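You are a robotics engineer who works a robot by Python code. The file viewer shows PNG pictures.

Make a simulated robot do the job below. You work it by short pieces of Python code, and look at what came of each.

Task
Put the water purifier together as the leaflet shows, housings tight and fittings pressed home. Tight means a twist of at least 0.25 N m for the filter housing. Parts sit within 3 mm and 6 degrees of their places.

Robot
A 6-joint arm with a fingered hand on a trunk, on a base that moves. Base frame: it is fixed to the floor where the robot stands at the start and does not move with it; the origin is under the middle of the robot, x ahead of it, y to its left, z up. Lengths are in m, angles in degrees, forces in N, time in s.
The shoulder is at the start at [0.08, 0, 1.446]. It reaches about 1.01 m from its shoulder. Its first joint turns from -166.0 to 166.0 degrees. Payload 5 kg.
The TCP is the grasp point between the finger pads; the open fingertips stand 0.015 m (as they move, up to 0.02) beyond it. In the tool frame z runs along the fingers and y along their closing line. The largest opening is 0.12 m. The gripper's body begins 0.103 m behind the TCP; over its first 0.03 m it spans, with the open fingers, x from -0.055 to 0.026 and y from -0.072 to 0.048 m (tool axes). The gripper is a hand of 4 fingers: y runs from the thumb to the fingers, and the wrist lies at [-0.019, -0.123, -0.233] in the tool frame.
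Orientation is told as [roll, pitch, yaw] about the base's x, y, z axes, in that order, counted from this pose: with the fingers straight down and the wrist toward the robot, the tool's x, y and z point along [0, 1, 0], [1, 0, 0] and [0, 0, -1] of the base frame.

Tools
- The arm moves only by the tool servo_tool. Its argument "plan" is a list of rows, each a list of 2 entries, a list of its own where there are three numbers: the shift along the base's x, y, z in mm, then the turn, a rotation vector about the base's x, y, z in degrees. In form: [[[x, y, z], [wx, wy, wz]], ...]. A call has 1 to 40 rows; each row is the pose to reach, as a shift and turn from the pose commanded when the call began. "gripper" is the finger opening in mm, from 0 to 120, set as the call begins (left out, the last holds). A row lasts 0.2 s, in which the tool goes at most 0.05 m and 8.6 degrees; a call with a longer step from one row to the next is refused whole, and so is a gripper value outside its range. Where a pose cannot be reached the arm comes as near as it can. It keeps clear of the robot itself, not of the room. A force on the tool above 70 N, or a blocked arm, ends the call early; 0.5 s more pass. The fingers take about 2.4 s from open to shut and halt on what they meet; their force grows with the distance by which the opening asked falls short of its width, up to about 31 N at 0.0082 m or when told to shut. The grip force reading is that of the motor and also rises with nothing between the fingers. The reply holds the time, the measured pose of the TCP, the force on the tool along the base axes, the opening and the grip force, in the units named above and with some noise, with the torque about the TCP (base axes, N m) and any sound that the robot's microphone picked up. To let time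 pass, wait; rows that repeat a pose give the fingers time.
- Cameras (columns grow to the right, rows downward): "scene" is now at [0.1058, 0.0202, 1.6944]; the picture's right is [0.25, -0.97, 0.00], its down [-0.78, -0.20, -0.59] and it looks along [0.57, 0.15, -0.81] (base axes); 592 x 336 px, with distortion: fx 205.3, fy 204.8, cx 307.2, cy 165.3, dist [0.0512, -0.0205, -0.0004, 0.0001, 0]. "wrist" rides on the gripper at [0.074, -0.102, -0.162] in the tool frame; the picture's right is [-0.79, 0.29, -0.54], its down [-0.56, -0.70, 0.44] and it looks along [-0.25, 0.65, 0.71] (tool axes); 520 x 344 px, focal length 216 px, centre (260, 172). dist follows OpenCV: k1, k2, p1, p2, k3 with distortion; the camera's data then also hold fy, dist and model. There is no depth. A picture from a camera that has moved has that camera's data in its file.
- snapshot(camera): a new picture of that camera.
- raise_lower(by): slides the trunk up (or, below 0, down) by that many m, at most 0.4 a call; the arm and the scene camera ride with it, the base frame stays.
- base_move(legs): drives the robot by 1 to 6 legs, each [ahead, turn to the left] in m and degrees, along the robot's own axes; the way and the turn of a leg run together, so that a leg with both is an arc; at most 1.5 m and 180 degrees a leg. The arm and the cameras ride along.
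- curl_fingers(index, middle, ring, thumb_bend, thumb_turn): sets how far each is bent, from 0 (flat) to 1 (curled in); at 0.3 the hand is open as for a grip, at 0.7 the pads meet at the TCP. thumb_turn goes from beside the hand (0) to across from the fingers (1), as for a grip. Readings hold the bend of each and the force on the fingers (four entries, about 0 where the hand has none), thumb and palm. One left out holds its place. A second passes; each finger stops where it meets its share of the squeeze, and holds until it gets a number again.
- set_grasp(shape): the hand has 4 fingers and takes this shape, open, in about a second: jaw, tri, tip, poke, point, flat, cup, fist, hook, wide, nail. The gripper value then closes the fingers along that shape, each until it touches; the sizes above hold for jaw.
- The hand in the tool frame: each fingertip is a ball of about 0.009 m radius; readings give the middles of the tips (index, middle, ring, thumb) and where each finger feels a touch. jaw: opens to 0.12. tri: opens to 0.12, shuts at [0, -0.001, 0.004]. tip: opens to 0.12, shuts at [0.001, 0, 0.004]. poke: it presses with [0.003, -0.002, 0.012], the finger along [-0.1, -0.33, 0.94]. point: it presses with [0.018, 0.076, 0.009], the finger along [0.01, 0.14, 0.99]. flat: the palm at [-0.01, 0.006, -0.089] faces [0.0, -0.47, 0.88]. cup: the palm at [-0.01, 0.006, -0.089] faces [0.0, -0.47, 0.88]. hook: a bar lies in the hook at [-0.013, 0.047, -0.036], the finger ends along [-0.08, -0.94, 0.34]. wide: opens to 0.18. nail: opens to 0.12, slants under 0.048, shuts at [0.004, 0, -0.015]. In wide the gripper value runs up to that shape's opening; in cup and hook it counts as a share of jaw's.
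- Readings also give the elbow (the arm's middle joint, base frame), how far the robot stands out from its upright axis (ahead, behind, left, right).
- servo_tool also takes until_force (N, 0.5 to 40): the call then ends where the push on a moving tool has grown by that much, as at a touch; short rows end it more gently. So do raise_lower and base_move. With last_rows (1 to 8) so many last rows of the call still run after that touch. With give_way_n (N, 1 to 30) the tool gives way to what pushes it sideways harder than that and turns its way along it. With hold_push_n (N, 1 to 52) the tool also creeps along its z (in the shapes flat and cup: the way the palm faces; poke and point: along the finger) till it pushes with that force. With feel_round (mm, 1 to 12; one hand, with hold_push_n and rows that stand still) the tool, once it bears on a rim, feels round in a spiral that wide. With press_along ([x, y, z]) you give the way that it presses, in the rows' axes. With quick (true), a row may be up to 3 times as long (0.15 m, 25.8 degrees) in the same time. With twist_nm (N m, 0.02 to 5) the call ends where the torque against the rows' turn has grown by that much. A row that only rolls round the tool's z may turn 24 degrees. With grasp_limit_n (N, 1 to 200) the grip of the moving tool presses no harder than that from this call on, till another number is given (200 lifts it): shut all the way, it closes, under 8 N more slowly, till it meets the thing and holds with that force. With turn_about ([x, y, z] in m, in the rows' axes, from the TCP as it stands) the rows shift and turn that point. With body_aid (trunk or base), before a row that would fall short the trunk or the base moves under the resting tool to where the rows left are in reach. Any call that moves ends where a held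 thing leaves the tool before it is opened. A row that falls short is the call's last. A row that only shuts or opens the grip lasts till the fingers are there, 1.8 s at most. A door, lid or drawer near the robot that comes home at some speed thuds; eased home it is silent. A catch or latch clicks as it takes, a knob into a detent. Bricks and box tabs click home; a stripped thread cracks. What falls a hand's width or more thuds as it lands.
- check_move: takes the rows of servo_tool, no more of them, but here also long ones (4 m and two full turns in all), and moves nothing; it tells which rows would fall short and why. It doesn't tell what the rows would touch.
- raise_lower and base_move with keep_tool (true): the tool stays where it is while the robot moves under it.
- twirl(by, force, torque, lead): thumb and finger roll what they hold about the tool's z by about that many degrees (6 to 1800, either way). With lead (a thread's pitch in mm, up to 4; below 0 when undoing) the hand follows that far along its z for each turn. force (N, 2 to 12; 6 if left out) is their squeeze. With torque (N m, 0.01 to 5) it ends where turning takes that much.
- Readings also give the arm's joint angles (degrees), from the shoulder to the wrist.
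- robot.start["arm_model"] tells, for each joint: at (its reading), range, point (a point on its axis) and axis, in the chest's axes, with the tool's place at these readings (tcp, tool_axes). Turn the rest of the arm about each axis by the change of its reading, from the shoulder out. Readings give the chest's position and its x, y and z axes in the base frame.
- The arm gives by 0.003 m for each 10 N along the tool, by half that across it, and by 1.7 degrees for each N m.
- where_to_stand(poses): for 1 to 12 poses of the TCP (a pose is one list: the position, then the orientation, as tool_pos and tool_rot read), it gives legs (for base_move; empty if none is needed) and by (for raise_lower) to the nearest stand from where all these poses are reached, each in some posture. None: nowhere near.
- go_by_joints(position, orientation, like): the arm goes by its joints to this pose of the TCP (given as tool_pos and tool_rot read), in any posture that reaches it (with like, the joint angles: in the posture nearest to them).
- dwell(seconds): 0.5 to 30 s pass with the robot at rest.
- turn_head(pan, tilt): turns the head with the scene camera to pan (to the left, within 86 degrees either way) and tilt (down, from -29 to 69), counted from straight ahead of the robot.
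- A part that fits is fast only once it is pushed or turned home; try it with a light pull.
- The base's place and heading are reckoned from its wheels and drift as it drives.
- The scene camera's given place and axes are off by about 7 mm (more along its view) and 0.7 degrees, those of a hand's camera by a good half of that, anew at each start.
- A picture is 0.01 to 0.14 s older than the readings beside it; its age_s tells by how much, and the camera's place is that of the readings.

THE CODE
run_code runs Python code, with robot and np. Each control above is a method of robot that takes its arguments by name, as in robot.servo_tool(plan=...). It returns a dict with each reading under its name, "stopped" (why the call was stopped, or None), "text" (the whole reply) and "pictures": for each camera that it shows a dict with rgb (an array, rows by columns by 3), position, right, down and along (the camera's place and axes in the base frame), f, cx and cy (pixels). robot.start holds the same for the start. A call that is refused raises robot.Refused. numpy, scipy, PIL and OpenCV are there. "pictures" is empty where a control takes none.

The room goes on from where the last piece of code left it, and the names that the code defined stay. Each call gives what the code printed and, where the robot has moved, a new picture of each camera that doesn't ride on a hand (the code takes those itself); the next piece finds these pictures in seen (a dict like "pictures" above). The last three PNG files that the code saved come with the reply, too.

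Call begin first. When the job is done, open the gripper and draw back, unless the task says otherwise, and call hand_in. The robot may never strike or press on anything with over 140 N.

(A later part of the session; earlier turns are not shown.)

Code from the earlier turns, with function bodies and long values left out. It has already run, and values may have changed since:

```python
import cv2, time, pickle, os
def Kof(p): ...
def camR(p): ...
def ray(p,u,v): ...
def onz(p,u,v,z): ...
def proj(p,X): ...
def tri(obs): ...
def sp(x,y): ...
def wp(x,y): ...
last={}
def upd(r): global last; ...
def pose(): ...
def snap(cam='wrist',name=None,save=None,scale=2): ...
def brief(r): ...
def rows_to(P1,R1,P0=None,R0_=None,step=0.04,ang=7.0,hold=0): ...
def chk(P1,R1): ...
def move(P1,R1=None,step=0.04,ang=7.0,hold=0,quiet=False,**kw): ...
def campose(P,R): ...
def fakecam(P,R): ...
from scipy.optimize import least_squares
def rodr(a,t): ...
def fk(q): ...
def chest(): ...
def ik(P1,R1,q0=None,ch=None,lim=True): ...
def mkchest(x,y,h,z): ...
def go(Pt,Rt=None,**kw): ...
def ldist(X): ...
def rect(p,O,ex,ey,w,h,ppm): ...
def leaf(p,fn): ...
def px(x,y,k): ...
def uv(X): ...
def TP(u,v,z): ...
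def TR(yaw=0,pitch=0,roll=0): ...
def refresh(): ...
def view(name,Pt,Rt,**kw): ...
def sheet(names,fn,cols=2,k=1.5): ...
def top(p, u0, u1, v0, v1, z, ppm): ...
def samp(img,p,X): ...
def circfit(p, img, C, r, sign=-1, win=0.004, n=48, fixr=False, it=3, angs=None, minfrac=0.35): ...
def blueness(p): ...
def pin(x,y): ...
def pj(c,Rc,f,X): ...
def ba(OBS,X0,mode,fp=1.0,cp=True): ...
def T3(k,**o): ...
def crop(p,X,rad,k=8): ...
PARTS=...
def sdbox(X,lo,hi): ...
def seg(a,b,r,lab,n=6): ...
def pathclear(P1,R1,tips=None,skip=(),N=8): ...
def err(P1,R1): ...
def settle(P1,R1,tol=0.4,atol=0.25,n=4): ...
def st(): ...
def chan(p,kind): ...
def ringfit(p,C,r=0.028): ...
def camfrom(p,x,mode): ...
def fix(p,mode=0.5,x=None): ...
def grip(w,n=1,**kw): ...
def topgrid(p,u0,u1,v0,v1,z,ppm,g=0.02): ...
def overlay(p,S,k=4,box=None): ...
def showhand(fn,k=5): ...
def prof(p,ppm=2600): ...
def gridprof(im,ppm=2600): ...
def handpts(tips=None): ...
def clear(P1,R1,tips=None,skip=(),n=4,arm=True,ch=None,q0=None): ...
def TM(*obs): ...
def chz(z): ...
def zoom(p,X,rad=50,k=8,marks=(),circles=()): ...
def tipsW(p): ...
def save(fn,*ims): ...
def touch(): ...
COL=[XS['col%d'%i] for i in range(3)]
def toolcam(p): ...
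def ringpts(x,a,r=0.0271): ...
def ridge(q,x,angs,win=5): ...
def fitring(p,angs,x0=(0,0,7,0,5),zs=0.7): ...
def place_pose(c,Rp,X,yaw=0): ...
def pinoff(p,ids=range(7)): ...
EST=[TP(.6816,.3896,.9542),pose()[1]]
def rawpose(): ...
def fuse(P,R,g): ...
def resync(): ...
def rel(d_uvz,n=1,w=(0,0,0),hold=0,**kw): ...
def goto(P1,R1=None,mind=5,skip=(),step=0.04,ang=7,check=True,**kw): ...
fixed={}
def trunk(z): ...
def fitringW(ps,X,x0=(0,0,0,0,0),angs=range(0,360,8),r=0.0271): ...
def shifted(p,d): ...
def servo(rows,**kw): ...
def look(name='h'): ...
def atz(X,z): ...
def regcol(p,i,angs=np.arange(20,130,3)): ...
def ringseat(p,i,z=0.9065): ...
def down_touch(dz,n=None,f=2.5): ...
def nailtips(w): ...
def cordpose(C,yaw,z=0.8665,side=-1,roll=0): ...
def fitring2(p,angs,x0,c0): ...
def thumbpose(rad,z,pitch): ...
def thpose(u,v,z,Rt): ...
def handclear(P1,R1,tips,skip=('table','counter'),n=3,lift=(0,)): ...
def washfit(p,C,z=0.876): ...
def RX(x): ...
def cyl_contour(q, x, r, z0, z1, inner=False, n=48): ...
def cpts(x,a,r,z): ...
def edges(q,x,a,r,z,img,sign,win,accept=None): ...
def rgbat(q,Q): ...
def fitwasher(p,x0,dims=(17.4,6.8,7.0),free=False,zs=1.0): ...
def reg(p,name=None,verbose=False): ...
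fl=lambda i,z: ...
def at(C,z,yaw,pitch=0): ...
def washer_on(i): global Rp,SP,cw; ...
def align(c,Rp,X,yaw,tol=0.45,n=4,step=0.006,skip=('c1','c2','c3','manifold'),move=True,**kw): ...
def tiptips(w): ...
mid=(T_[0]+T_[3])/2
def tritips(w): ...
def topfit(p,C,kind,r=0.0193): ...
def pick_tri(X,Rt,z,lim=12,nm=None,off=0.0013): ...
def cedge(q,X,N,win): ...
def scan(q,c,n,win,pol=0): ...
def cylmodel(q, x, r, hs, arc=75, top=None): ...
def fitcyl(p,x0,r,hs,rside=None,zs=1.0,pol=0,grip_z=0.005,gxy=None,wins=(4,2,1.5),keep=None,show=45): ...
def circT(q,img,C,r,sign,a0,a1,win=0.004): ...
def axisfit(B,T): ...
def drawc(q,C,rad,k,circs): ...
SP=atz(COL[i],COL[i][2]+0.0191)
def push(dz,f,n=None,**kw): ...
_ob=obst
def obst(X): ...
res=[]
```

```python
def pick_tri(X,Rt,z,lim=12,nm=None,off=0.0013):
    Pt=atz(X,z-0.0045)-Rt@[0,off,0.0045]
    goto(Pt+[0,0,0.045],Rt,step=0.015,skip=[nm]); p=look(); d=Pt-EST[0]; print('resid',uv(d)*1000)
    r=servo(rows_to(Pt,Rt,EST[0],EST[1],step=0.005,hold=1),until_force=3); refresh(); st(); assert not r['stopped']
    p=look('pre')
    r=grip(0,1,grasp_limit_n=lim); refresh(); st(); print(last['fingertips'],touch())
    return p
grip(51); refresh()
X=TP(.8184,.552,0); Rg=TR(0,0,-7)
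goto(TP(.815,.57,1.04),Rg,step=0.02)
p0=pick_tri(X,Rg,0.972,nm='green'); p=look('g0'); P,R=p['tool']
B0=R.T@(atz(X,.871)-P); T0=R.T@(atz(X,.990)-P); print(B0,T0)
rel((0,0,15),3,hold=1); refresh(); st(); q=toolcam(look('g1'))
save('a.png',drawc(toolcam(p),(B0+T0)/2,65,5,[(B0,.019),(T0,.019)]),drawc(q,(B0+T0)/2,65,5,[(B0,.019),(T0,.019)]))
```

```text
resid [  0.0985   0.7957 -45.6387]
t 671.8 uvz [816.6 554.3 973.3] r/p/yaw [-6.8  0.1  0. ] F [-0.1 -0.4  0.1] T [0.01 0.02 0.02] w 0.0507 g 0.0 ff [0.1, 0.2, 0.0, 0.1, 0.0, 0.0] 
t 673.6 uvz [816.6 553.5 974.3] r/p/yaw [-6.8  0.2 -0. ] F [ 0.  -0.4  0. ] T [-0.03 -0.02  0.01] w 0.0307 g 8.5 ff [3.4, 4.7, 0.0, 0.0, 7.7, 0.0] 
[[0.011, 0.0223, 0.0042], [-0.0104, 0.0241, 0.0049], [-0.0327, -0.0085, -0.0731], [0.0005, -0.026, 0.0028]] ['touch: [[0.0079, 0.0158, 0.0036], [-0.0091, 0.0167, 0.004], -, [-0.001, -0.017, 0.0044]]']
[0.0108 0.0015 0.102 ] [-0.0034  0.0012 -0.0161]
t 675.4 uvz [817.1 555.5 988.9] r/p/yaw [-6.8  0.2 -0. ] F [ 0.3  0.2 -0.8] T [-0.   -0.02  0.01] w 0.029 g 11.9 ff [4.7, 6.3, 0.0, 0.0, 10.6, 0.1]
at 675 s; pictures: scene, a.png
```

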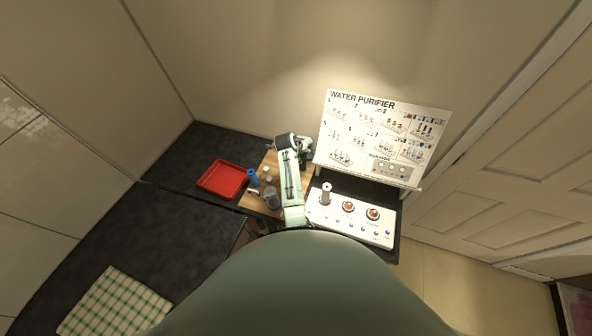

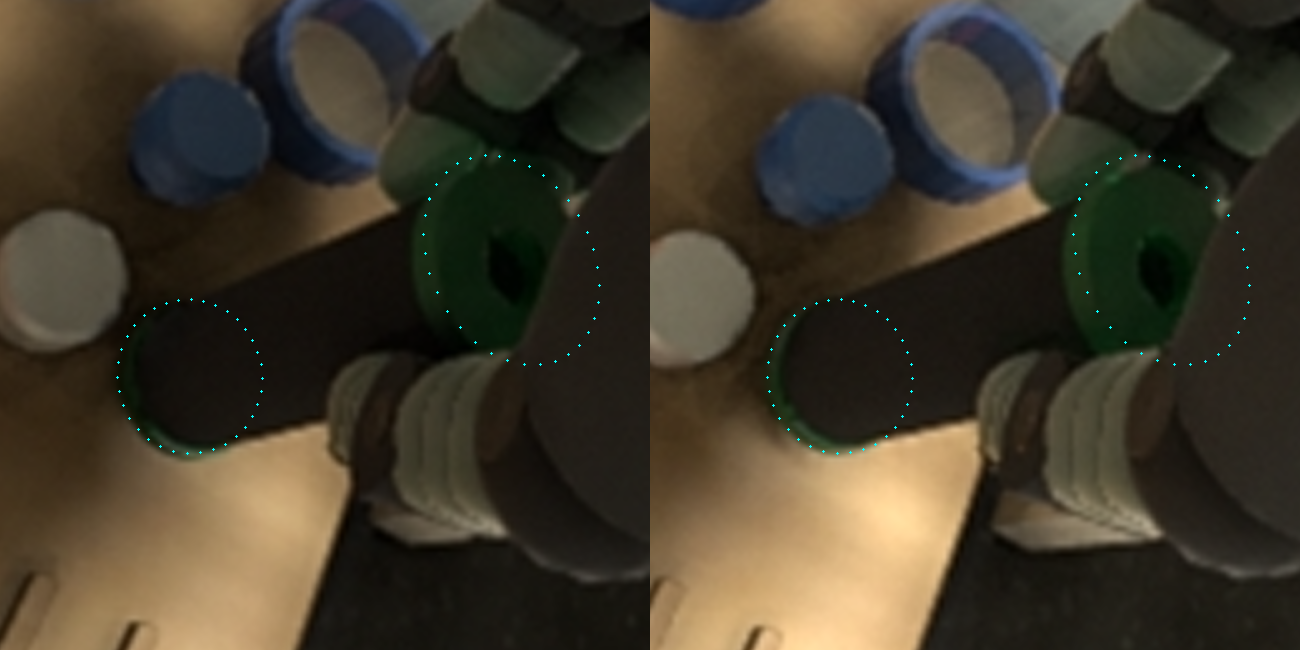

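```python
HELD=[]
_hp=handpts
def handpts(tips=None): return _hp(tips)+HELD
def hold_cyl(B,T,r):
    global HELD
    ax=(B-T)/np.linalg.norm(B-T); HELD=seg(B-ax*r*0.6,T,r*1.05,'held',8)
PARTS.pop('green'); hold_cyl(B0,T0,.019)
rel((0,4,40),2); goto(TP(0.78,0.58,1.09),Rg,step=0.03)
goto(TP(0.69,0.56,1.16),Rg,step=0.03)
goto(TP(0.665,0.26,1.16),TR(-10,0,-7),step=0.03); trunk(1.50)
goto(TP(0.645,0.225,1.06),TR(-10,0,-7),step=0.03)
goto(TP(0.64,0.222,1.035),TR(-10,0,-7),step=0.03); st(); p=look('cg'); q=toolcam(p)
def circP(q,img,C,Rp,r,sign,a0,a1,win=0.004):
    # circle fit in the plane through C that is square to the part's axis
    w=dict(q); w['position']=Rp.T@q['position']
    for k in ['right','down','along']: w[k]=Rp.T@q[k]
    o=circT(w,img,Rp.T@C,r,sign,a0,a1,win); return (Rp@o[0],)+o[1:]
def drawp(q,C,rad,k,circs,Rp):
    im=crop(q,C,rad,k).copy(); q0=proj(q,C)[0]; a=np.linspace(0,6.28,36)
    for c,r_ in circs:
        for c_ in proj(q,c+r_*np.c_[np.cos(a),np.sin(a),0*a]@Rp.T): cv2.circle(im,tuple(((c_-q0+rad)*k).round().astype(int)),1,(0,255,255),-1)
    return im
Rp,w=axisfit(B0,T0)
b=circP(q,chan(q,'lum'),B0,Rp,0.019,+1,-120,15); t=circP(q,chan(q,'green'),T0+0.005*Rp[:,2],Rp,0.019,-1,-90,10); print(b,t)
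Rp,w=axisfit(b[0],t[0]); cb=b[0]; print(w)
save('a.png',drawp(q,(B0+T0)/2,62,8,[(b[0],.019),(t[0],.019)],Rp))
```

```text
t 688.4 uvz [ 641.1  224.1 1036.5] r/p/yaw [-7.1 -0.1 -9.9] F [ 0.3 -0.3 -1.3] T [-0.01 -0.01  0.01] w 0.03 g 11.7 ff [4.8, 6.6, 0.0, 0.0, 10.6, 0.0] 
(array([0.01  , 0.0003, 0.1021]), 0.019, np.float64(0.11892564111732132), np.float64(0.4666666666666667)) (array([-0.0047, -0.001 , -0.0109]), 0.019, np.float64(0.0966164380502843), np.float64(0.7352941176470589))
[-0.6634  7.3778  0.    ]
at 688 s; pictures: scene, a.png
```

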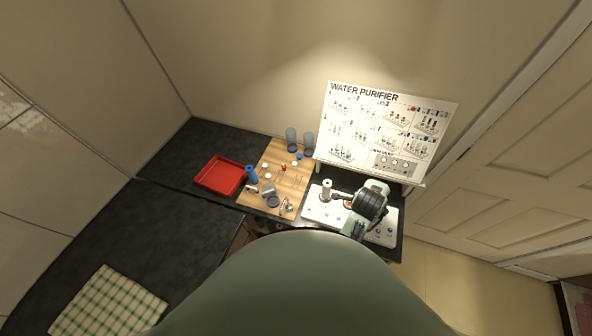

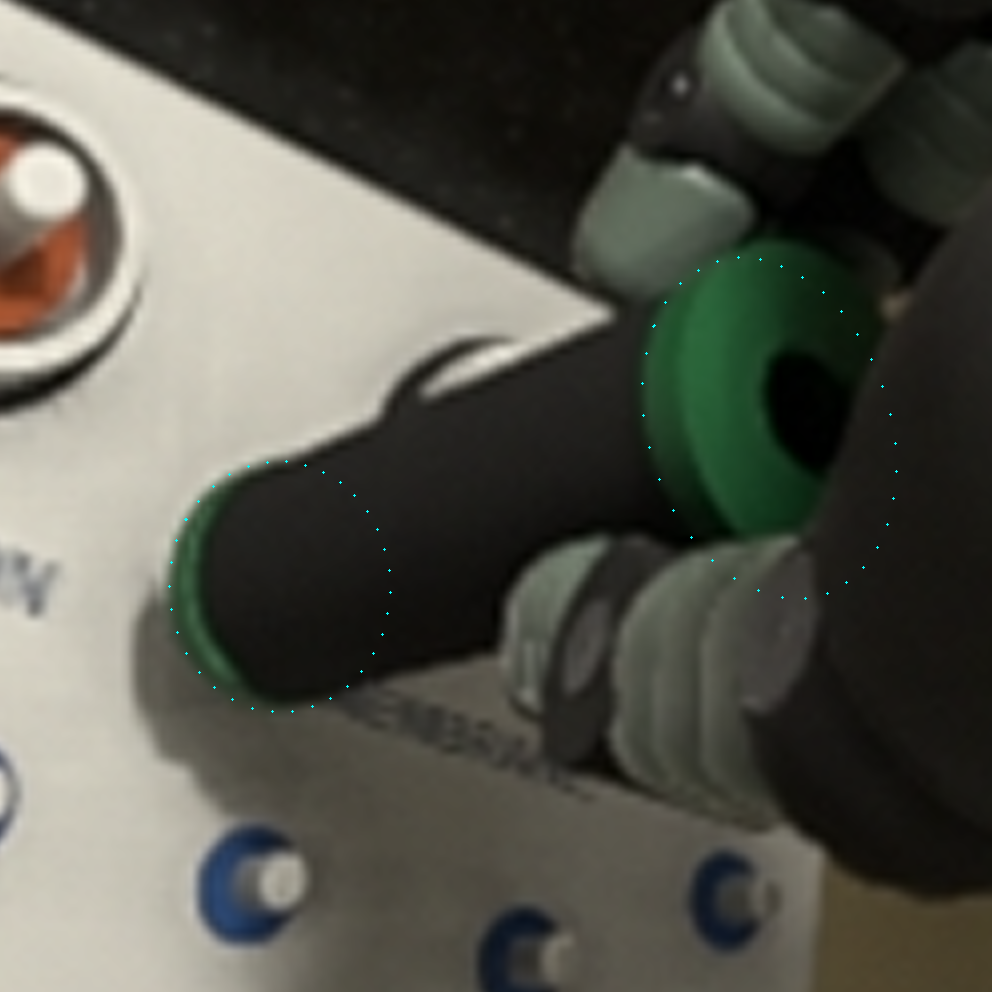

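```python
cb=cb+[0,0.0005,0]
def cart_in(i,cb,Rp,yaw=-10):
    global SP
    SP=atz(COL[i],COL[i][2]+0.0191)
    rel((0,0,25),1)
    align(cb,Rp,atz(COL[i],0.96),yaw,n=1,step=0.02)
    p=align(cb,Rp,atz(COL[i],SP[2]+0.006),yaw); st(); P,R=p['tool']
    a=zoom(p,SP,40,8,[],[(SP,0.006),(COL[i],0.0201),(P+R@cb,.019)])
    r=down_touch(40,20,f=3.5); p=reg(look()); P,R=p['tool']; d=uv(P+R@cb-atz(SP,0))*1000; print(d)
    if d[2]<917:
        push(8,7); p=reg(look()); P,R=p['tool']; print(uv(P+R@cb-atz(SP,0))*1000)
    save('a.png',a,zoom(p,SP,40,8,[],[(COL[i],0.0201),(P+R@cb,.019)]))
cart_in(1,cb,Rp)
```

```text
off [-1.55  0.41 -1.35]
 off [ 1.95 -0.84  0.32]
 off [-0.55 -0.    0.08]
 off [0.65 0.17 0.31]
 off [-0.28  0.05  0.38]
t 695.9 uvz [ 682.7  281.5 1047.5] r/p/yaw [ -7.2   0.7 -10.2] F [-0.1  0.3 -1.6] T [ 0.01 -0.04 -0.01] w 0.0291 g 12.1 ff [5.4, 6.4, 0.0, 0.0, 10.3, 0.1] 
t 700.6 uvz [ 682.   282.9 1016.5] r/p/yaw [ -7.2   0.7 -10.2] F [0.1 0.2 0.2] T [-0.03  0.04 -0.02] w 0.029 g 11.8 ff [5.1, 6.7, 0.0, 0.1, 10.6, 0.0] 
['touch: [[0.0071, 0.0161, 0.0048], [-0.0103, 0.0171, 0.0059], -, [-0.0018, -0.0196, 0.0035]]']
[ -0.2977   0.9518 913.7671]
t 702.7 uvz [ 681.7  283.2 1016.2] r/p/yaw [ -7.2   0.6 -10.2] F [-0.3  0.3  1.2] T [-0.02 -0.01  0.02] w 0.029 g 12.1 ff [5.0, 6.9, 0.0, 0.0, 10.9, 0.1] 
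["stopped in row 5: the force on the tool changed by as much as was asked; the commanded pose now lies on the row's line, as far along as the tool got"]
[ -0.5589   1.2368 913.4593]
at 703 s; pictures: scene, a.png
```

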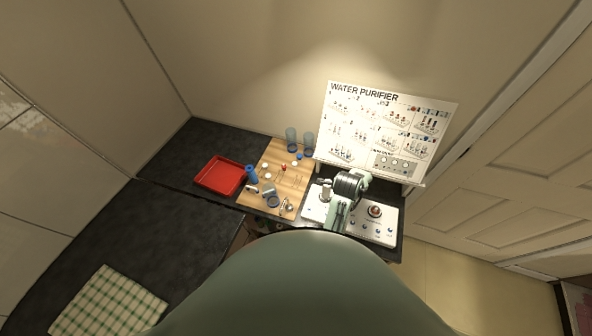

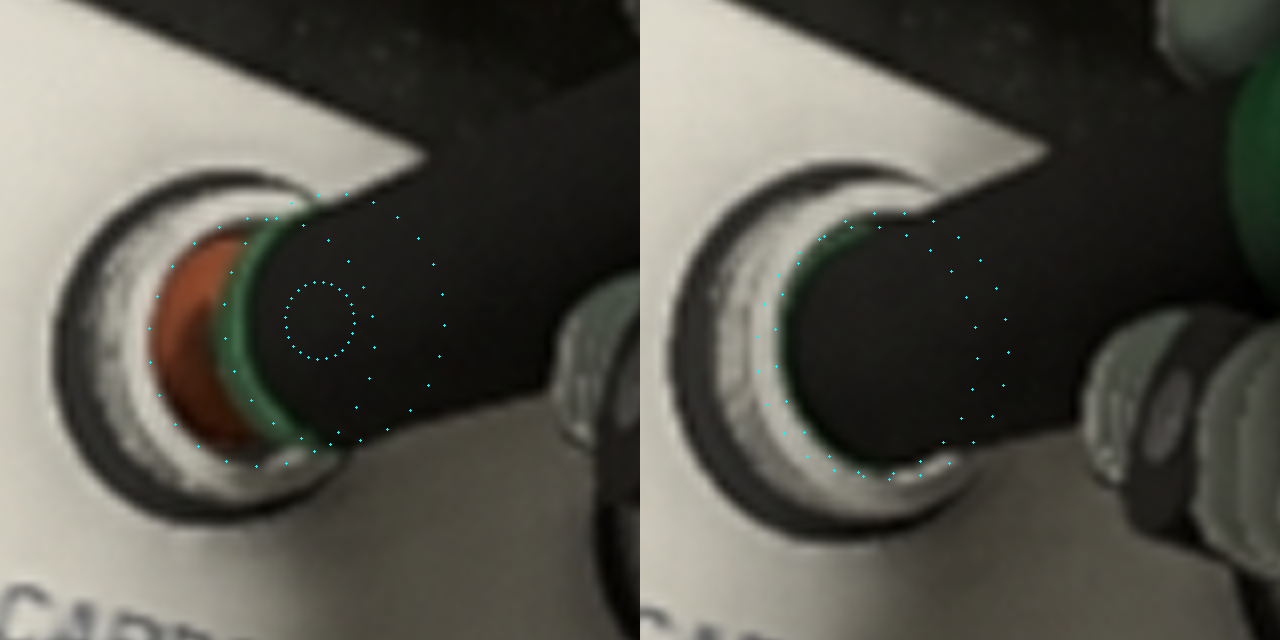

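```python
grip(54); HELD=[]; refresh(); rel((0,0,55),3,hold=1); refresh()
PARTS['k2']=(.6823,.2803,.0195,1.035)
goto(TP(0.675,0.32,1.10),TR(-5)); trunk(1.53)
goto(TP(0.67,0.55,1.10),TR(10))
goto(TP(0.657,0.744,1.06),TR(15)); p=look('c1')
o,h=topfit(p,TP(.657,.7444,.990),'blue'); print(uv(o[0])*1000,np.round(o[1:],4),uv(h[0])*1000,np.round(h[1:],4))
save('a.png',zoom(p,TP(.657,.7444,.97),60,7,tipsW(p),[(TP(.657,.7444,.990),.019),(TP(.657,.7444,.871),.019)]))
```

```text
[656.7423 745.1915 990.    ] [0.0186 0.198  0.75  ] [656.088  745.3215 990.    ] [0.0058 0.2491 0.9583]
at 714 s; pictures: scene, a.png
```

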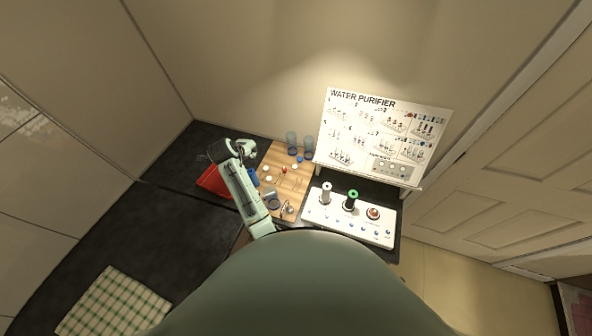

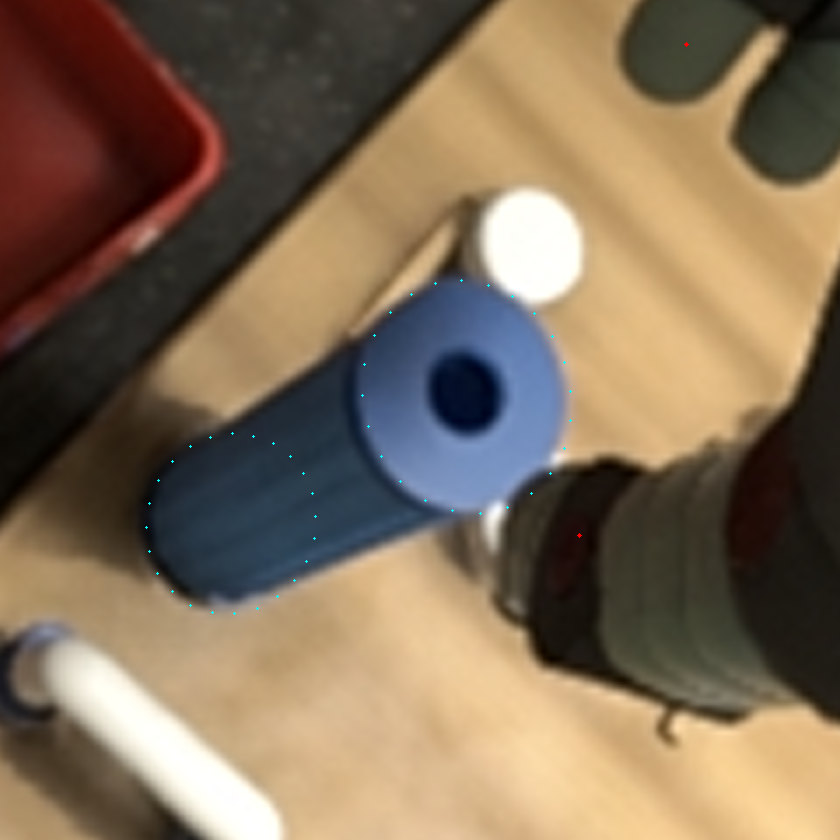

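```python
X=TP(.6568,.745,0); Rg=TR(15)
p0=pick_tri(X,Rg,0.972,nm='blue'); p=look('g0'); P,R=p['tool']
B0=R.T@(atz(X,.871)-P); T0=R.T@(atz(X,.990)-P); print(B0,T0)
assert 0.024<last['width']<0.036
PARTS.pop('blue'); hold_cyl(B0,T0,.019)
rel((0,0,15),3,hold=1); rel((0,0,55),3); goto(TP(0.68,0.70,1.10),TR(10),step=0.03)
goto(TP(0.68,0.56,1.165),TR(0),step=0.03)
goto(TP(0.665,0.15,1.165),TR(-10),step=0.03); trunk(1.50)
goto(TP(0.665,0.115,1.06),TR(-10),step=0.03)
goto(TP(0.655,0.125,1.04),TR(-10),step=0.03); st(); p=look('cg'); q=toolcam(p)
Rp,w=axisfit(B0,T0)
b=circP(q,chan(q,'blue'),B0,Rp,0.019,-1,-120,15); t=circP(q,chan(q,'lum'),T0,Rp,0.019,-1,-90,10); print(b,t)
Rp,w=axisfit(b[0],t[0]); cb=b[0]; print(w)
save('a.png',drawp(q,(B0+T0)/2,62,8,[(b[0],.019),(t[0],.019)],Rp))
```

```text
resid [ -1.1452   0.0715 -45.929 ]
t 718.3 uvz [655.4 744.5 971.4] r/p/yaw [-0.1 -0.3 15.4] F [0.2 0.5 0.3] T [0.01 0.   0.01] w 0.0529 g 0.0 ff [0.0, 0.0, 0.1, 0.0, 0.0, 0.1] 
t 720.5 uvz [655.5 744.6 971.1] r/p/yaw [-0.1 -0.3 15.4] F [-0.2  0.1  0.2] T [ 0.03 -0.01 -0.02] w 0.028 g 11.8 ff [5.7, 5.7, 0.1, 0.0, 11.8, 0.1] 
[[0.0119, 0.0213, 0.0053], [-0.0119, 0.0218, 0.0049], [-0.0324, -0.0058, -0.0763], [0.0001, -0.0265, 0.003]] ['touch: [[0.0082, 0.0155, 0.0051], [-0.0089, 0.0159, 0.0052], -, [0.0005, -0.0188, 0.0031]]']
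[0.0004 0.0012 0.1004] [ 0.0003  0.0018 -0.0186]
t 734.6 uvz [ 655.1  124.6 1040.5] r/p/yaw [ -0.1  -0.1 -10. ] F [ 0.6 -0.2 -0.6] T [0.01 0.   0.  ] w 0.0279 g 11.8 ff [6.2, 6.9, 0.0, 0.0, 11.4, 0.0] 
(array([-0.0024,  0.0017,  0.1004]), 0.019, np.float64(0.13989593889357846), np.float64(1.0)) (array([-0.0013, -0.0014, -0.0186]), 0.019, np.float64(0.09546677507227264), np.float64(0.7941176470588235))
[-1.4611 -0.5474  0.    ]
at 735 s; pictures: scene, a.png
```

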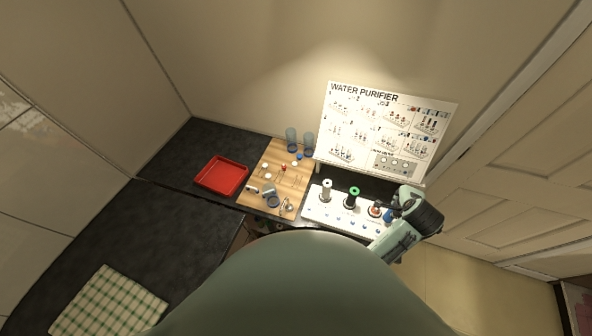

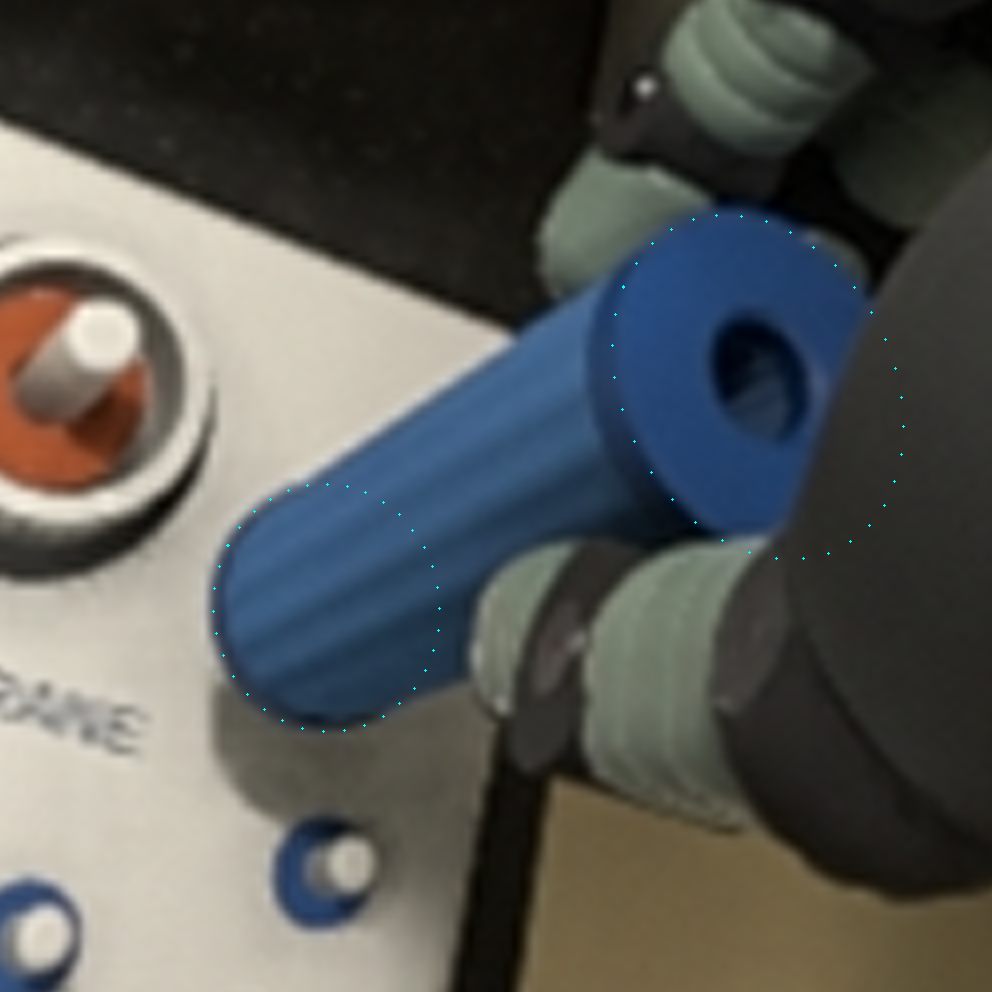

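```python
b2=circP(q,chan(q,'lum'),b[0],Rp,0.019,+1,-55,30,win=0.002); print(b2)
cb=(b[0]+b2[0])/2; Rp,w=axisfit(cb,t[0]); print(cb,w)
cart_in(2,cb,Rp)
```

```text
(array([-0.0019,  0.0012,  0.1004]), 0.019, np.float64(0.005599514605096612), np.float64(1.0))
[-0.0021  0.0014  0.1004] [-1.3438 -0.4221  0.    ]
 off [ 2.57 -2.99 -1.02]
 off [ 0.21  0.39 -0.07]
t 738.6 uvz [ 685.8  170.2 1044.1] r/p/yaw [  0.3   1.4 -10.1] F [-0.2 -0.2 -0.9] T [0.01 0.   0.  ] w 0.0281 g 12.1 ff [7.4, 6.2, 0.0, 0.0, 11.1, 0.0] 
t 743.4 uvz [ 686.   171.9 1012.3] r/p/yaw [  0.3   1.4 -10.1] F [-0.1 -0.5  1. ] T [0.   0.02 0.  ] w 0.0281 g 11.9 ff [7.0, 7.0, 0.0, 0.1, 11.8, 0.0] 
['touch: [[0.0072, 0.0154, 0.0054], [-0.009, 0.0162, 0.0052], -, [0.0, -0.0184, 0.0026]]']
[ -0.8866   1.5558 911.8593]
t 745.8 uvz [ 685.1  173.  1011.3] r/p/yaw [  0.6   1.3 -10. ] F [ 0.4 -0.7  2.4] T [-0.01 -0.01  0.03] w 0.0284 g 11.9 ff [6.9, 7.3, 0.0, 0.0, 11.7, 0.1] 
["stopped in row 7: the force on the tool changed by as much as was asked; the commanded pose now lies on the row's line, as far along as the tool got"]
[ -0.1527   2.8053 910.88  ]
at 746 s; pictures: scene, a.png
```

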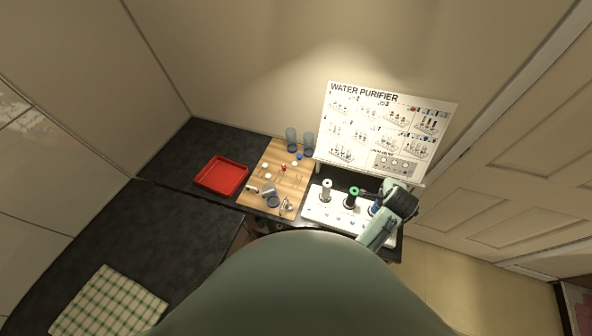

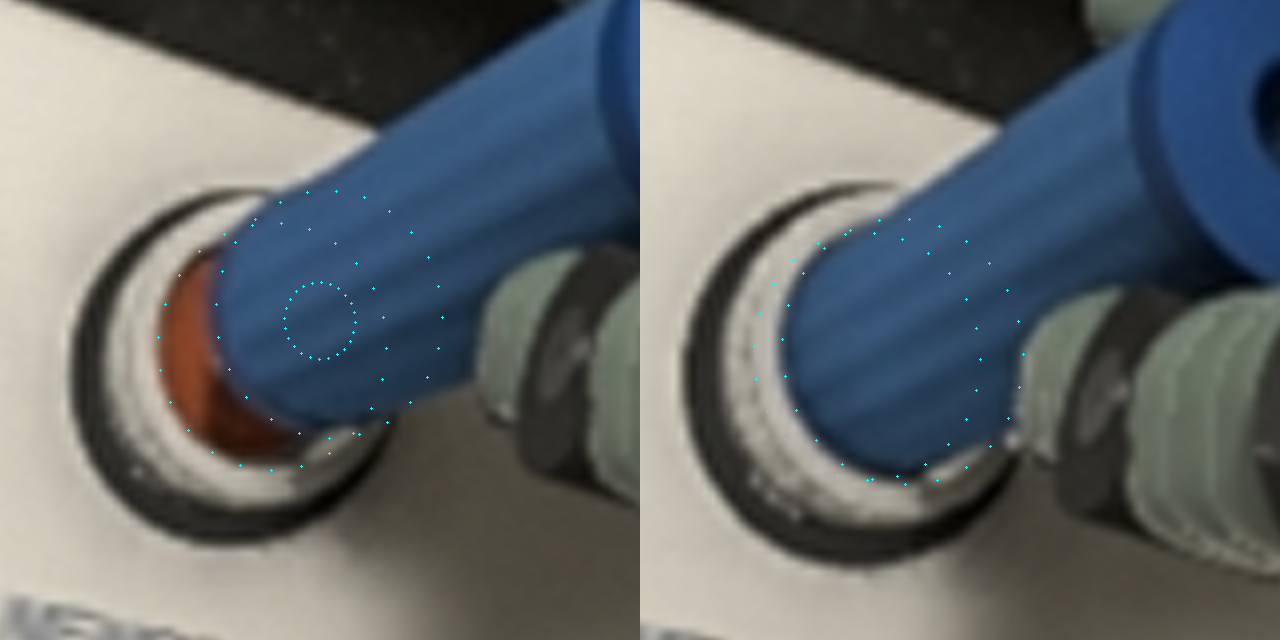

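```python
grip(54); HELD=[]; refresh(); rel((0,0,55),3,hold=1); refresh()
PARTS['k3']=(.6853,.1697,.0195,1.035)
upd(robot.set_grasp(shape='tip')); grip(44)
VV=[('k1',(0.67,0.07,1.12),(10,0)),('k2',(0.67,0.17,1.13),(-25,0)),('k3',(0.68,0.22,1.14),(20,0)),('k4',(0.67,0.30,1.13),(-25,0)),('k5',(0.67,0.33,1.12),(20,0))]
for n,p_,r_ in VV:
    goto(TP(*p_),TR(*r_)); reg(look(n),n,True)
sheet(['k1','k2','k3','k4'],'a.png')
goto(TP(0.68,0.55,1.09),TR(10)); trunk(1.48)
goto(TP(0.76,0.62,1.02),TR(10,-15))
print(clear(TP(0.78,0.64,0.96),TR(15,-20)))
goto(TP(0.78,0.64,0.99),TR(15,-20)); p=look('cap1')
save('b.png',zoom(p,TP(.753,.736,.88),30,12),zoom(p,TP(.702,.692,.88),30,12))
```

```text
[(3, array([-0.3,  0.8])), (4, array([-0.4,  1.3])), (5, array([-0.4,  1.3])), (6, array([-0.4,  1.5]))]
[(2, array([-0.1, -0.2])), (3, array([-0.1, -0.1])), (4, array([-0.3, -0.1])), (5, array([-0.4, -0.3])), (6, array([-0.7, -0.2]))]
[(0, array([-0.3,  0.7])), (1, array([-0.2,  1. ])), (2, array([-0.2,  1.1])), (3, array([-0.1,  0.8])), (4, array([-0.2,  0.7]))]
[(0, array([0.5, 0. ])), (1, array([0.4, 0.1])), (2, array([0.3, 0.2])), (3, array([0.5, 0.7])), (5, array([-0.5,  0.2]))]
[(0, array([-0.1,  1.2])), (1, array([-0.2,  0.7])), (2, array([-0.1,  0.3])), (3, array([-0.2,  0.5]))]
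([(20, 'red', 'thumb'), (56, 'hC', 'cam'), (63, 'table', 'thumb'), (65, 'hA', 'f0')], array([-16.,   8.,   0.,  97., -22., -53.,  25.]))
at 771 s; pictures: scene, a.png, b.png
```

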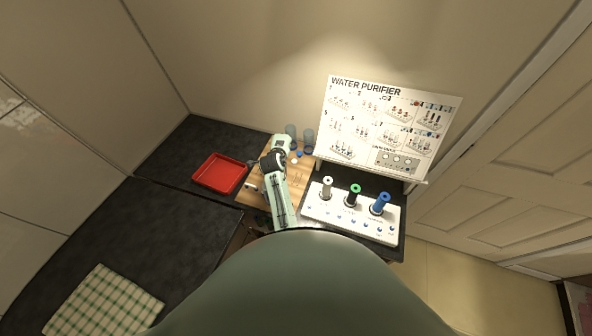

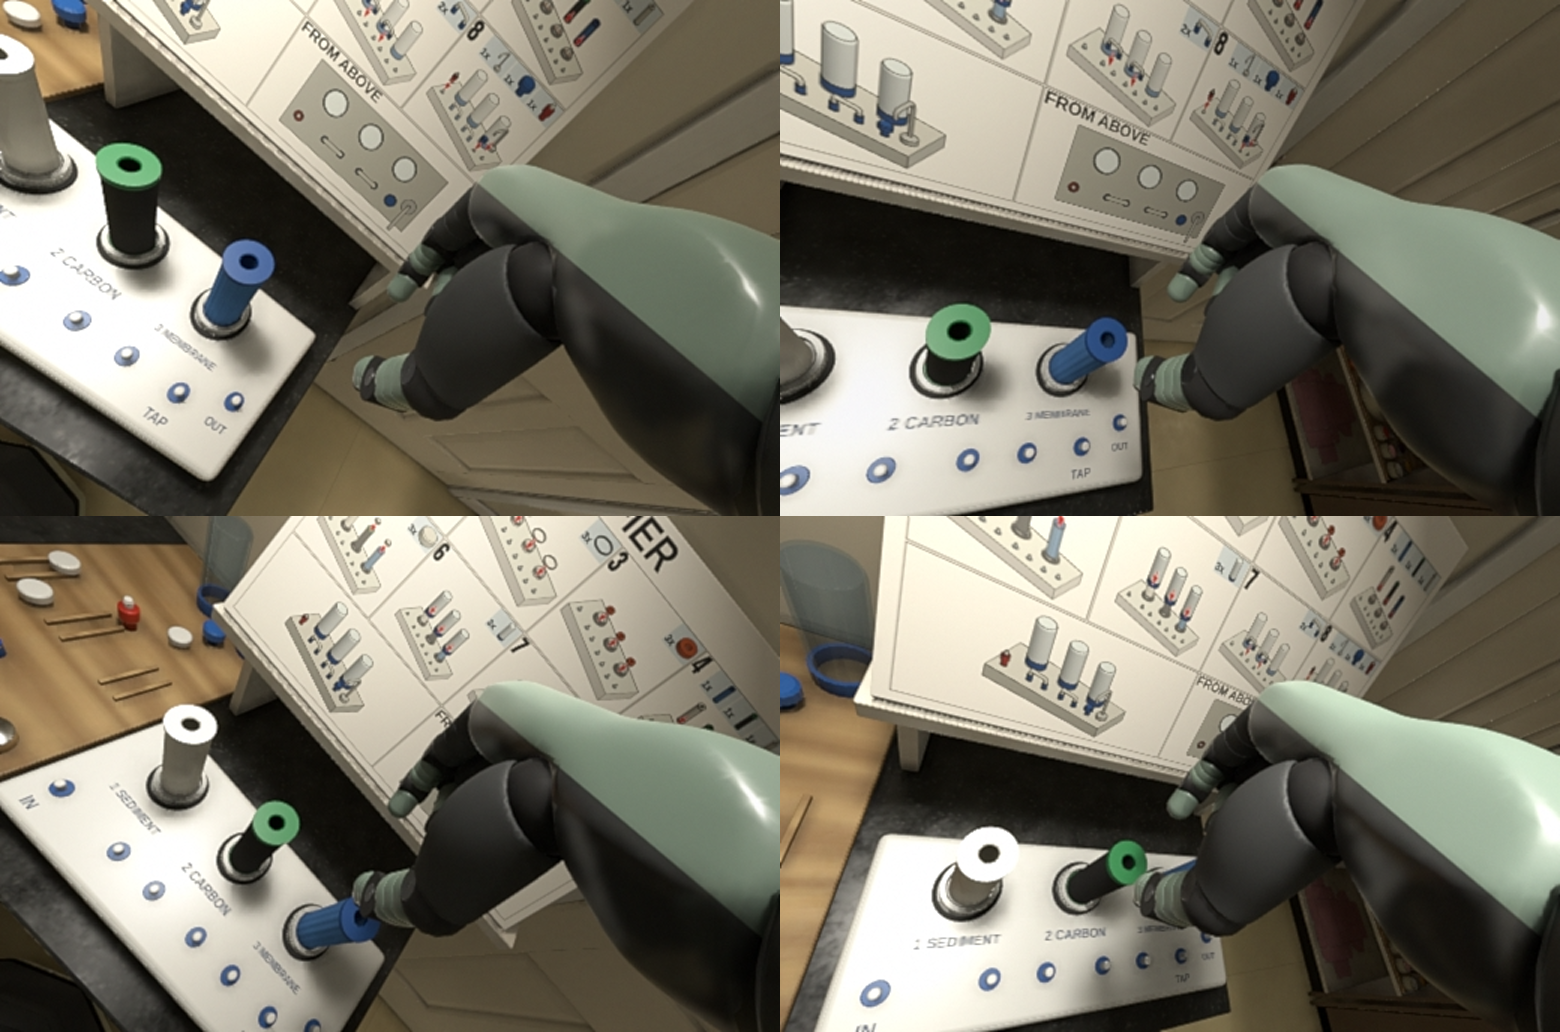

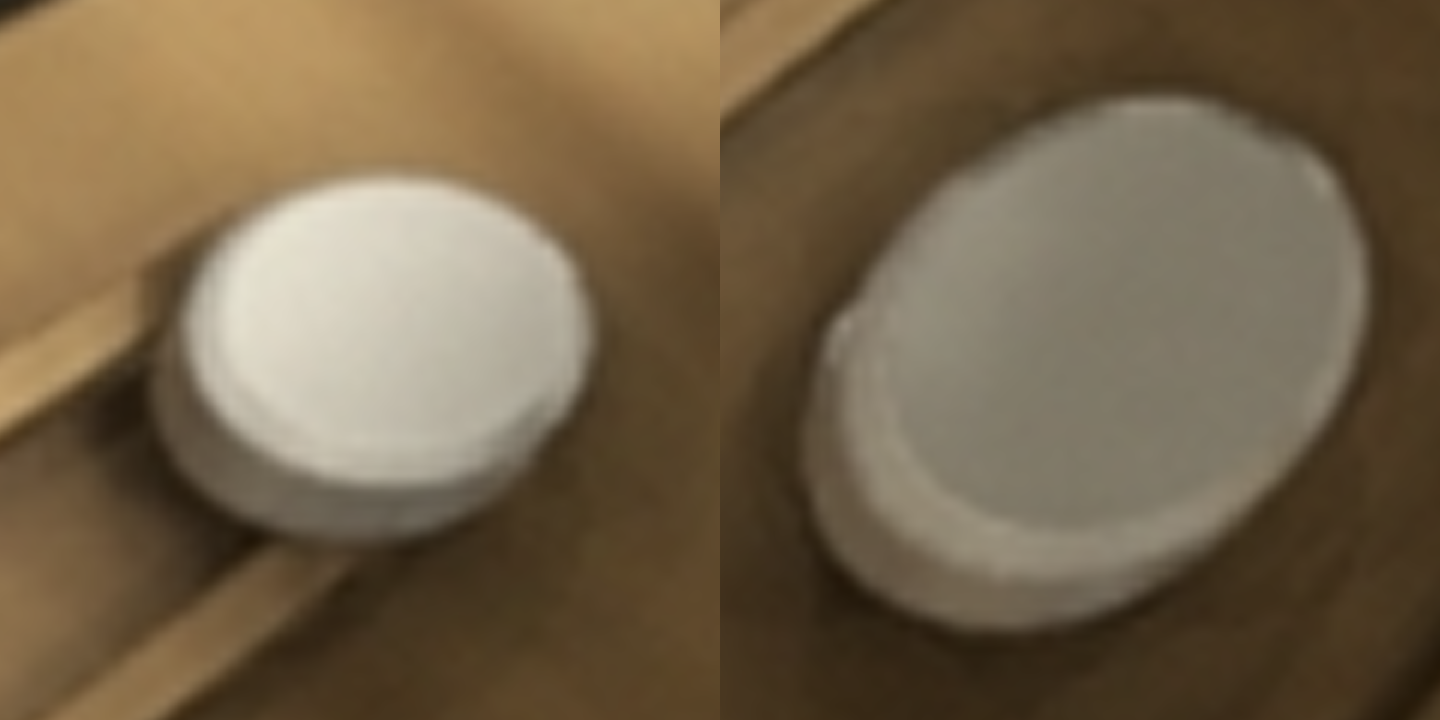

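```python
KT=[]
for i,kind in enumerate(['white','green','blue']):
    obs=[]
    for n in ['k1','k2','k3','k4','k5']:
        p=fixed[n]
        try:
            img=chan(p,'lum' if kind!='green' else 'green')
            h=circfit(p,img,atz(COL[i],1.030),0.0068,+1,win=0.004); h=circfit(p,img,h[0],h[1],+1,win=0.002)
        except Exception as e: continue
        if h is None or h[2]>0.2 or h[3]<0.6: continue
        print(i,n,(uv(h[0]-COL[i])*1000).round(1),np.round(h[1:],4)); obs.append((p,*proj(p,h[0])[0]))
    X,e=tri(obs); KT.append(X); print('==',uv(X)*1000,uv(X-COL[i])*1000,np.abs(e).max())
for nm in ['capA','capB','capC']:
    u,v=PARTS[nm][:2]; res=[]
    for yaw in range(-60,76,15):
      for roll in [0]:
        Rt=TR(yaw,0,roll); c=handclear(TP(u,v,.889),Rt,tiptips(40),skip=['table',nm],n=2,lift=(0,.03,.06)); res.append((c[0][0],yaw,roll,c))
    for r_ in sorted(res,reverse=True)[:4]: print(nm,r_)
```

```text
0 k3 [ -0.2  -0.3 110.5] [0.0064 0.101  1.    ]
0 k4 [ -0.6  -0.7 110.5] [0.0065 0.0955 1.    ]
0 k5 [ -0.3  -0.4 110.5] [0.0064 0.098  1.    ]
== [ 678.7733  389.8391 1030.7161] [ -0.6891  -0.6298 111.1776] 0.1
1 k2 [ -1.   -0.4 110.9] [0.0058 0.1104 1.    ]
1 k3 [ -1.   -0.3 110.9] [0.0053 0.1002 1.    ]
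1 k4 [ -1.5   0.  110.9] [0.0057 0.1039 1.    ]
== [ 681.2901  279.9971 1029.6787] [ -1.0598  -0.2789 110.6115] 0.3
2 k1 [ -0.4   0.1 111.4] [0.0068 0.193  1.    ]
2 k2 [ -0.8   0.7 111.4] [0.0068 0.1504 1.    ]
2 k3 [ -0.6   0.5 111.4] [0.0067 0.1249 0.7083]
== [ 684.9969  169.9879 1029.3298] [ -0.3311   0.3014 110.7417] 0.2
capA (28, -15, 0, [(28, 'red', 'f2'), (31, 'capB', 'thumb')])
capA (25, -45, 0, [(25, 'red', 'f2'), (26, 'tray', 'thumb')])
capA (23, 0, 0, [(23, 'capB', 'thumb'), (37, 'red', 'f2')])
capA (23, -30, 0, [(23, 'red', 'f2'), (33, 'capB', 'f2')])
capB (23, -30, 0, [(23, 'u2m', 'f2'), (25, 'red', 'f0')])
capB (21, 75, 0, [(21, 'hC', 'cam'), (22, 'capA', 'f0')])
capB (21, -15, 0, [(21, 'red', 'f2'), (27, 'u2m', 'f2')])
capB (20, -45, 0, [(20, 'u2a', 'f2'), (21, 'u2m', 'f2')])
capC (6, 30, 0, [(6, 'plug', 'f0'), (14, 'hB', 'palm')])
capC (0, -60, 0, [(0, 'red', 'thumb'), (9, 'plug', 'f0')])
capC (-2, 45, 0, [(-2, 'leaflet', 'wrist'), (15, 'hB', 'palm')])
capC (-2, 15, 0, [(-2, 'plug', 'f0'), (15, 'hB', 'f2')])
at 771 s; pictures: none, as the robot has not moved
```

```python
def capfit(p,C):
    img=chan(p,'white'); o=circfit(p,img,C,0.0148,win=0.005); return circfit(p,img,o[0],0.0148,win=0.002,fixr=True)
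def pick_cap(nm,yaw,w=42,z=0.890):
    global CZ,mid
    grip(w); refresh(); T_=np.array(last['fingertips']); mid=(T_[0]+T_[3])/2*[1,1,0]
    C=TP(*PARTS[nm][:2],0.887); Rt=TR(yaw)
    goto(atz(C,0.98)-Rt@mid,Rt,step=0.03); p=look(); o=capfit(p,C); print(uv(o[0])*1000,o[2:])
    goto(atz(C,0.925)-Rt@mid,Rt,step=0.02,skip=[nm]); p=look(); o2=capfit(p,C); print(uv(o2[0])*1000,o2[2:])
    a=zoom(p,C,45,5,tipsW(p),[(o2[0],.0148)])
    if np.linalg.norm(o2[0]-C)<0.003: C=(C+o2[0])/2
    r=servo(rows_to(atz(C,z)-Rt@mid,Rt,EST[0],EST[1],step=0.004,hold=1),until_force=2.5); refresh(); st(); print(touch())
    assert EST[0][2]<z+0.003
    p=look(); b=zoom(p,C,45,5,tipsW(p)); CZ=EST[0][2]-0.887
    grip(0,1,grasp_limit_n=7); refresh(); st(); print(last['fingertips'],touch())
    rel((0,0,25),4,hold=1); refresh(); st(); p=look()
    save('a.png',a,b,zoom(p,C+[0,0,.025],45,5,tipsW(p)))
goto(TP(0.73,0.67,1.01),TR(-5))
pick_cap('capB',-22)
```

```text
[702.5581 692.0549 887.    ] (np.float64(0.18642839579380635), np.float64(0.7083333333333334))
[702.4799 692.2809 887.    ] (np.float64(0.35018487364294093), np.float64(0.7916666666666666))
t 779.4 uvz [703.7 692.4 889.1] r/p/yaw [  0.2   0.1 -22.1] F [-0.3  0.1  0.4] T [0.   0.02 0.03] w 0.0425 g 0.0 ff [0.0, 0.0, 0.0, 0.0, 0.1, 0.1] 
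[]
t 781.4 uvz [703.6 692.3 889. ] r/p/yaw [  0.2   0.1 -22.1] F [-0.1  0.1  0.1] T [ 0.02 -0.03 -0.02] w 0.0231 g 7.1 ff [6.4, 0.1, 0.0, 0.1, 6.4, 0.0] 
[[0.0008, 0.0194, 0.0051], [-0.011, -0.004, -0.0676], [-0.033, -0.0067, -0.0764], [0.0, -0.0238, 0.0029]] ['touch: [[0.001, 0.0129, 0.0053], -, -, [0.0006, -0.0163, 0.004]]']
t 783.2 uvz [701.5 693.6 917.2] r/p/yaw [  0.2   0.1 -22.1] F [ 0.4 -0.4 -0.1] T [0.01 0.03 0.  ] w 0.0231 g 6.7 ff [6.3, 0.0, 0.0, 0.1, 6.4, 0.0]
at 783 s; pictures: scene, a.png
```

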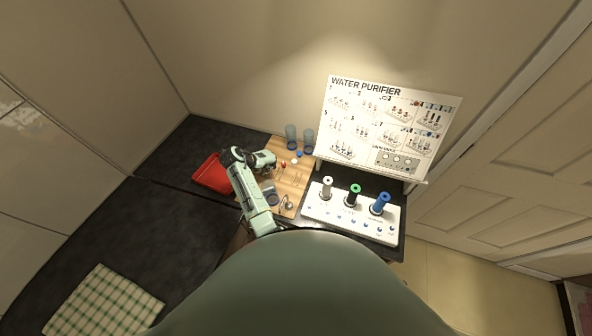

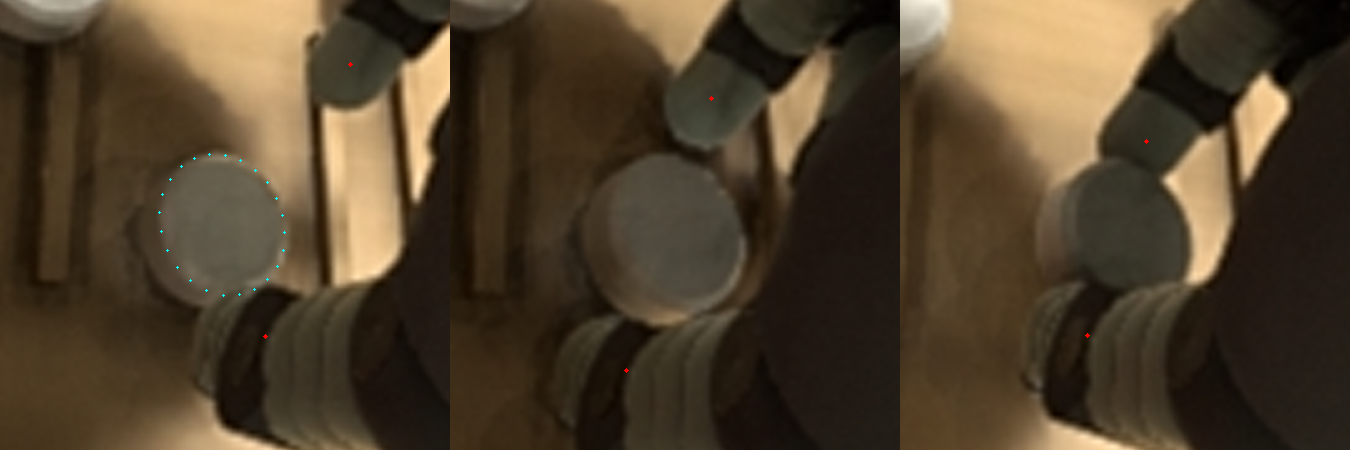

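```python
def fitdisc(p,x0,r,T,zs=0.7,pol=0,free=False,wins=(3,2,1.5),angs=None,rad=28,tilt=(3,5)):
    q=toolcam(p); x=np.r_[x0,r,T].astype(float); x0=x.copy()
    for win in wins:
        a,z=cyl_contour(q,x,x[5]/1000,-1,1,False,n=72); ad=(np.degrees(a)+180)%360-180
        m=np.zeros(len(a),bool)
        for lo,hi in (angs or [(-50,62),(112,175)]): m|=(ad>=lo)&(ad<=hi)
        a,z=a[m],z[m]
        pts=lambda x,a,z,k=1: proj(q,cpts(x,a,k*x[5]/1000,z*x[6]/2000))
        c=pts(x,a,z); t=pts(x,a+.01,z)-c; n=np.c_[t[:,1],-t[:,0]]; n/=np.linalg.norm(n,axis=1)[:,None]; n*=np.sign(((pts(x,a,z,1.02)-c)*n).sum(1))[:,None]
        ok,Q=scan(q,c,n,win,pol)
        f=lambda x:np.r_[((pts(x,a[ok],z[ok])-Q[ok])*n[ok]).sum(1)/0.25,(x[2]-x0[2])/zs,(x[3]-x0[3])/tilt[0],(x[4]-x0[4])/tilt[1],(x[5:]-x0[5:])/(np.array([.5,2]) if free else .02)]
        o=least_squares(f,x,loss='cauchy');x=o.x
    print('disc',x.round(2),'sd',np.sqrt(np.diag(np.linalg.inv(o.jac.T@o.jac))).round(2),ok.sum(),round(np.median(np.abs(o.fun[:-5]))*.25,2))
    C=x[:3]/1000; k=330/rad; im=crop(q,C,rad,k).copy();q0=proj(q,C)[0]; aa=np.linspace(0,6.28,40)
    for c in Q[ok]: cv2.circle(im,tuple(((c-q0+rad)*k).round().astype(int)),2,(255,0,0),-1)
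    for zz in (-1,1):
        for c in pts(x,aa,zz): cv2.circle(im,tuple(((c-q0+rad)*k).round().astype(int)),1,(0,255,255),-1)
    return x,im
def carry_cap(i):
    goto(atz(EST[0],1.0),step=0.03,mind=0)
    goto(TP(0.70,0.58,1.09),TR(-10),step=0.035); trunk(1.53)
    goto(TP(0.675,uv(KT[i])[1]+0.05,1.09),TR(-10),step=0.035)
carry_cap(0); st(); p=look('cg'); print(CZ)
xd,im=fitdisc(p,[0,0,CZ*1000+3.3,0,0],15,7,free=True,pol=-1); save('a.png',im)
```

```text
t 790.8 uvz [ 673.2  439.9 1090.9] r/p/yaw [ 0.2  0.1 -9.9] F [-0.1 -0.  -0. ] T [ 0.01 -0.02 -0.01] w 0.0231 g 6.4 ff [6.4, 0.0, 0.1, 0.1, 6.5, 0.1] 
0.0031603872077031747
disc [-1.09 -2.87  6.41 -2.44 -0.28 15.63  7.54] sd [0.37 0.48 0.7  2.68 2.64 0.31 1.46] 36 0.1
at 791 s; pictures: scene, a.png
```

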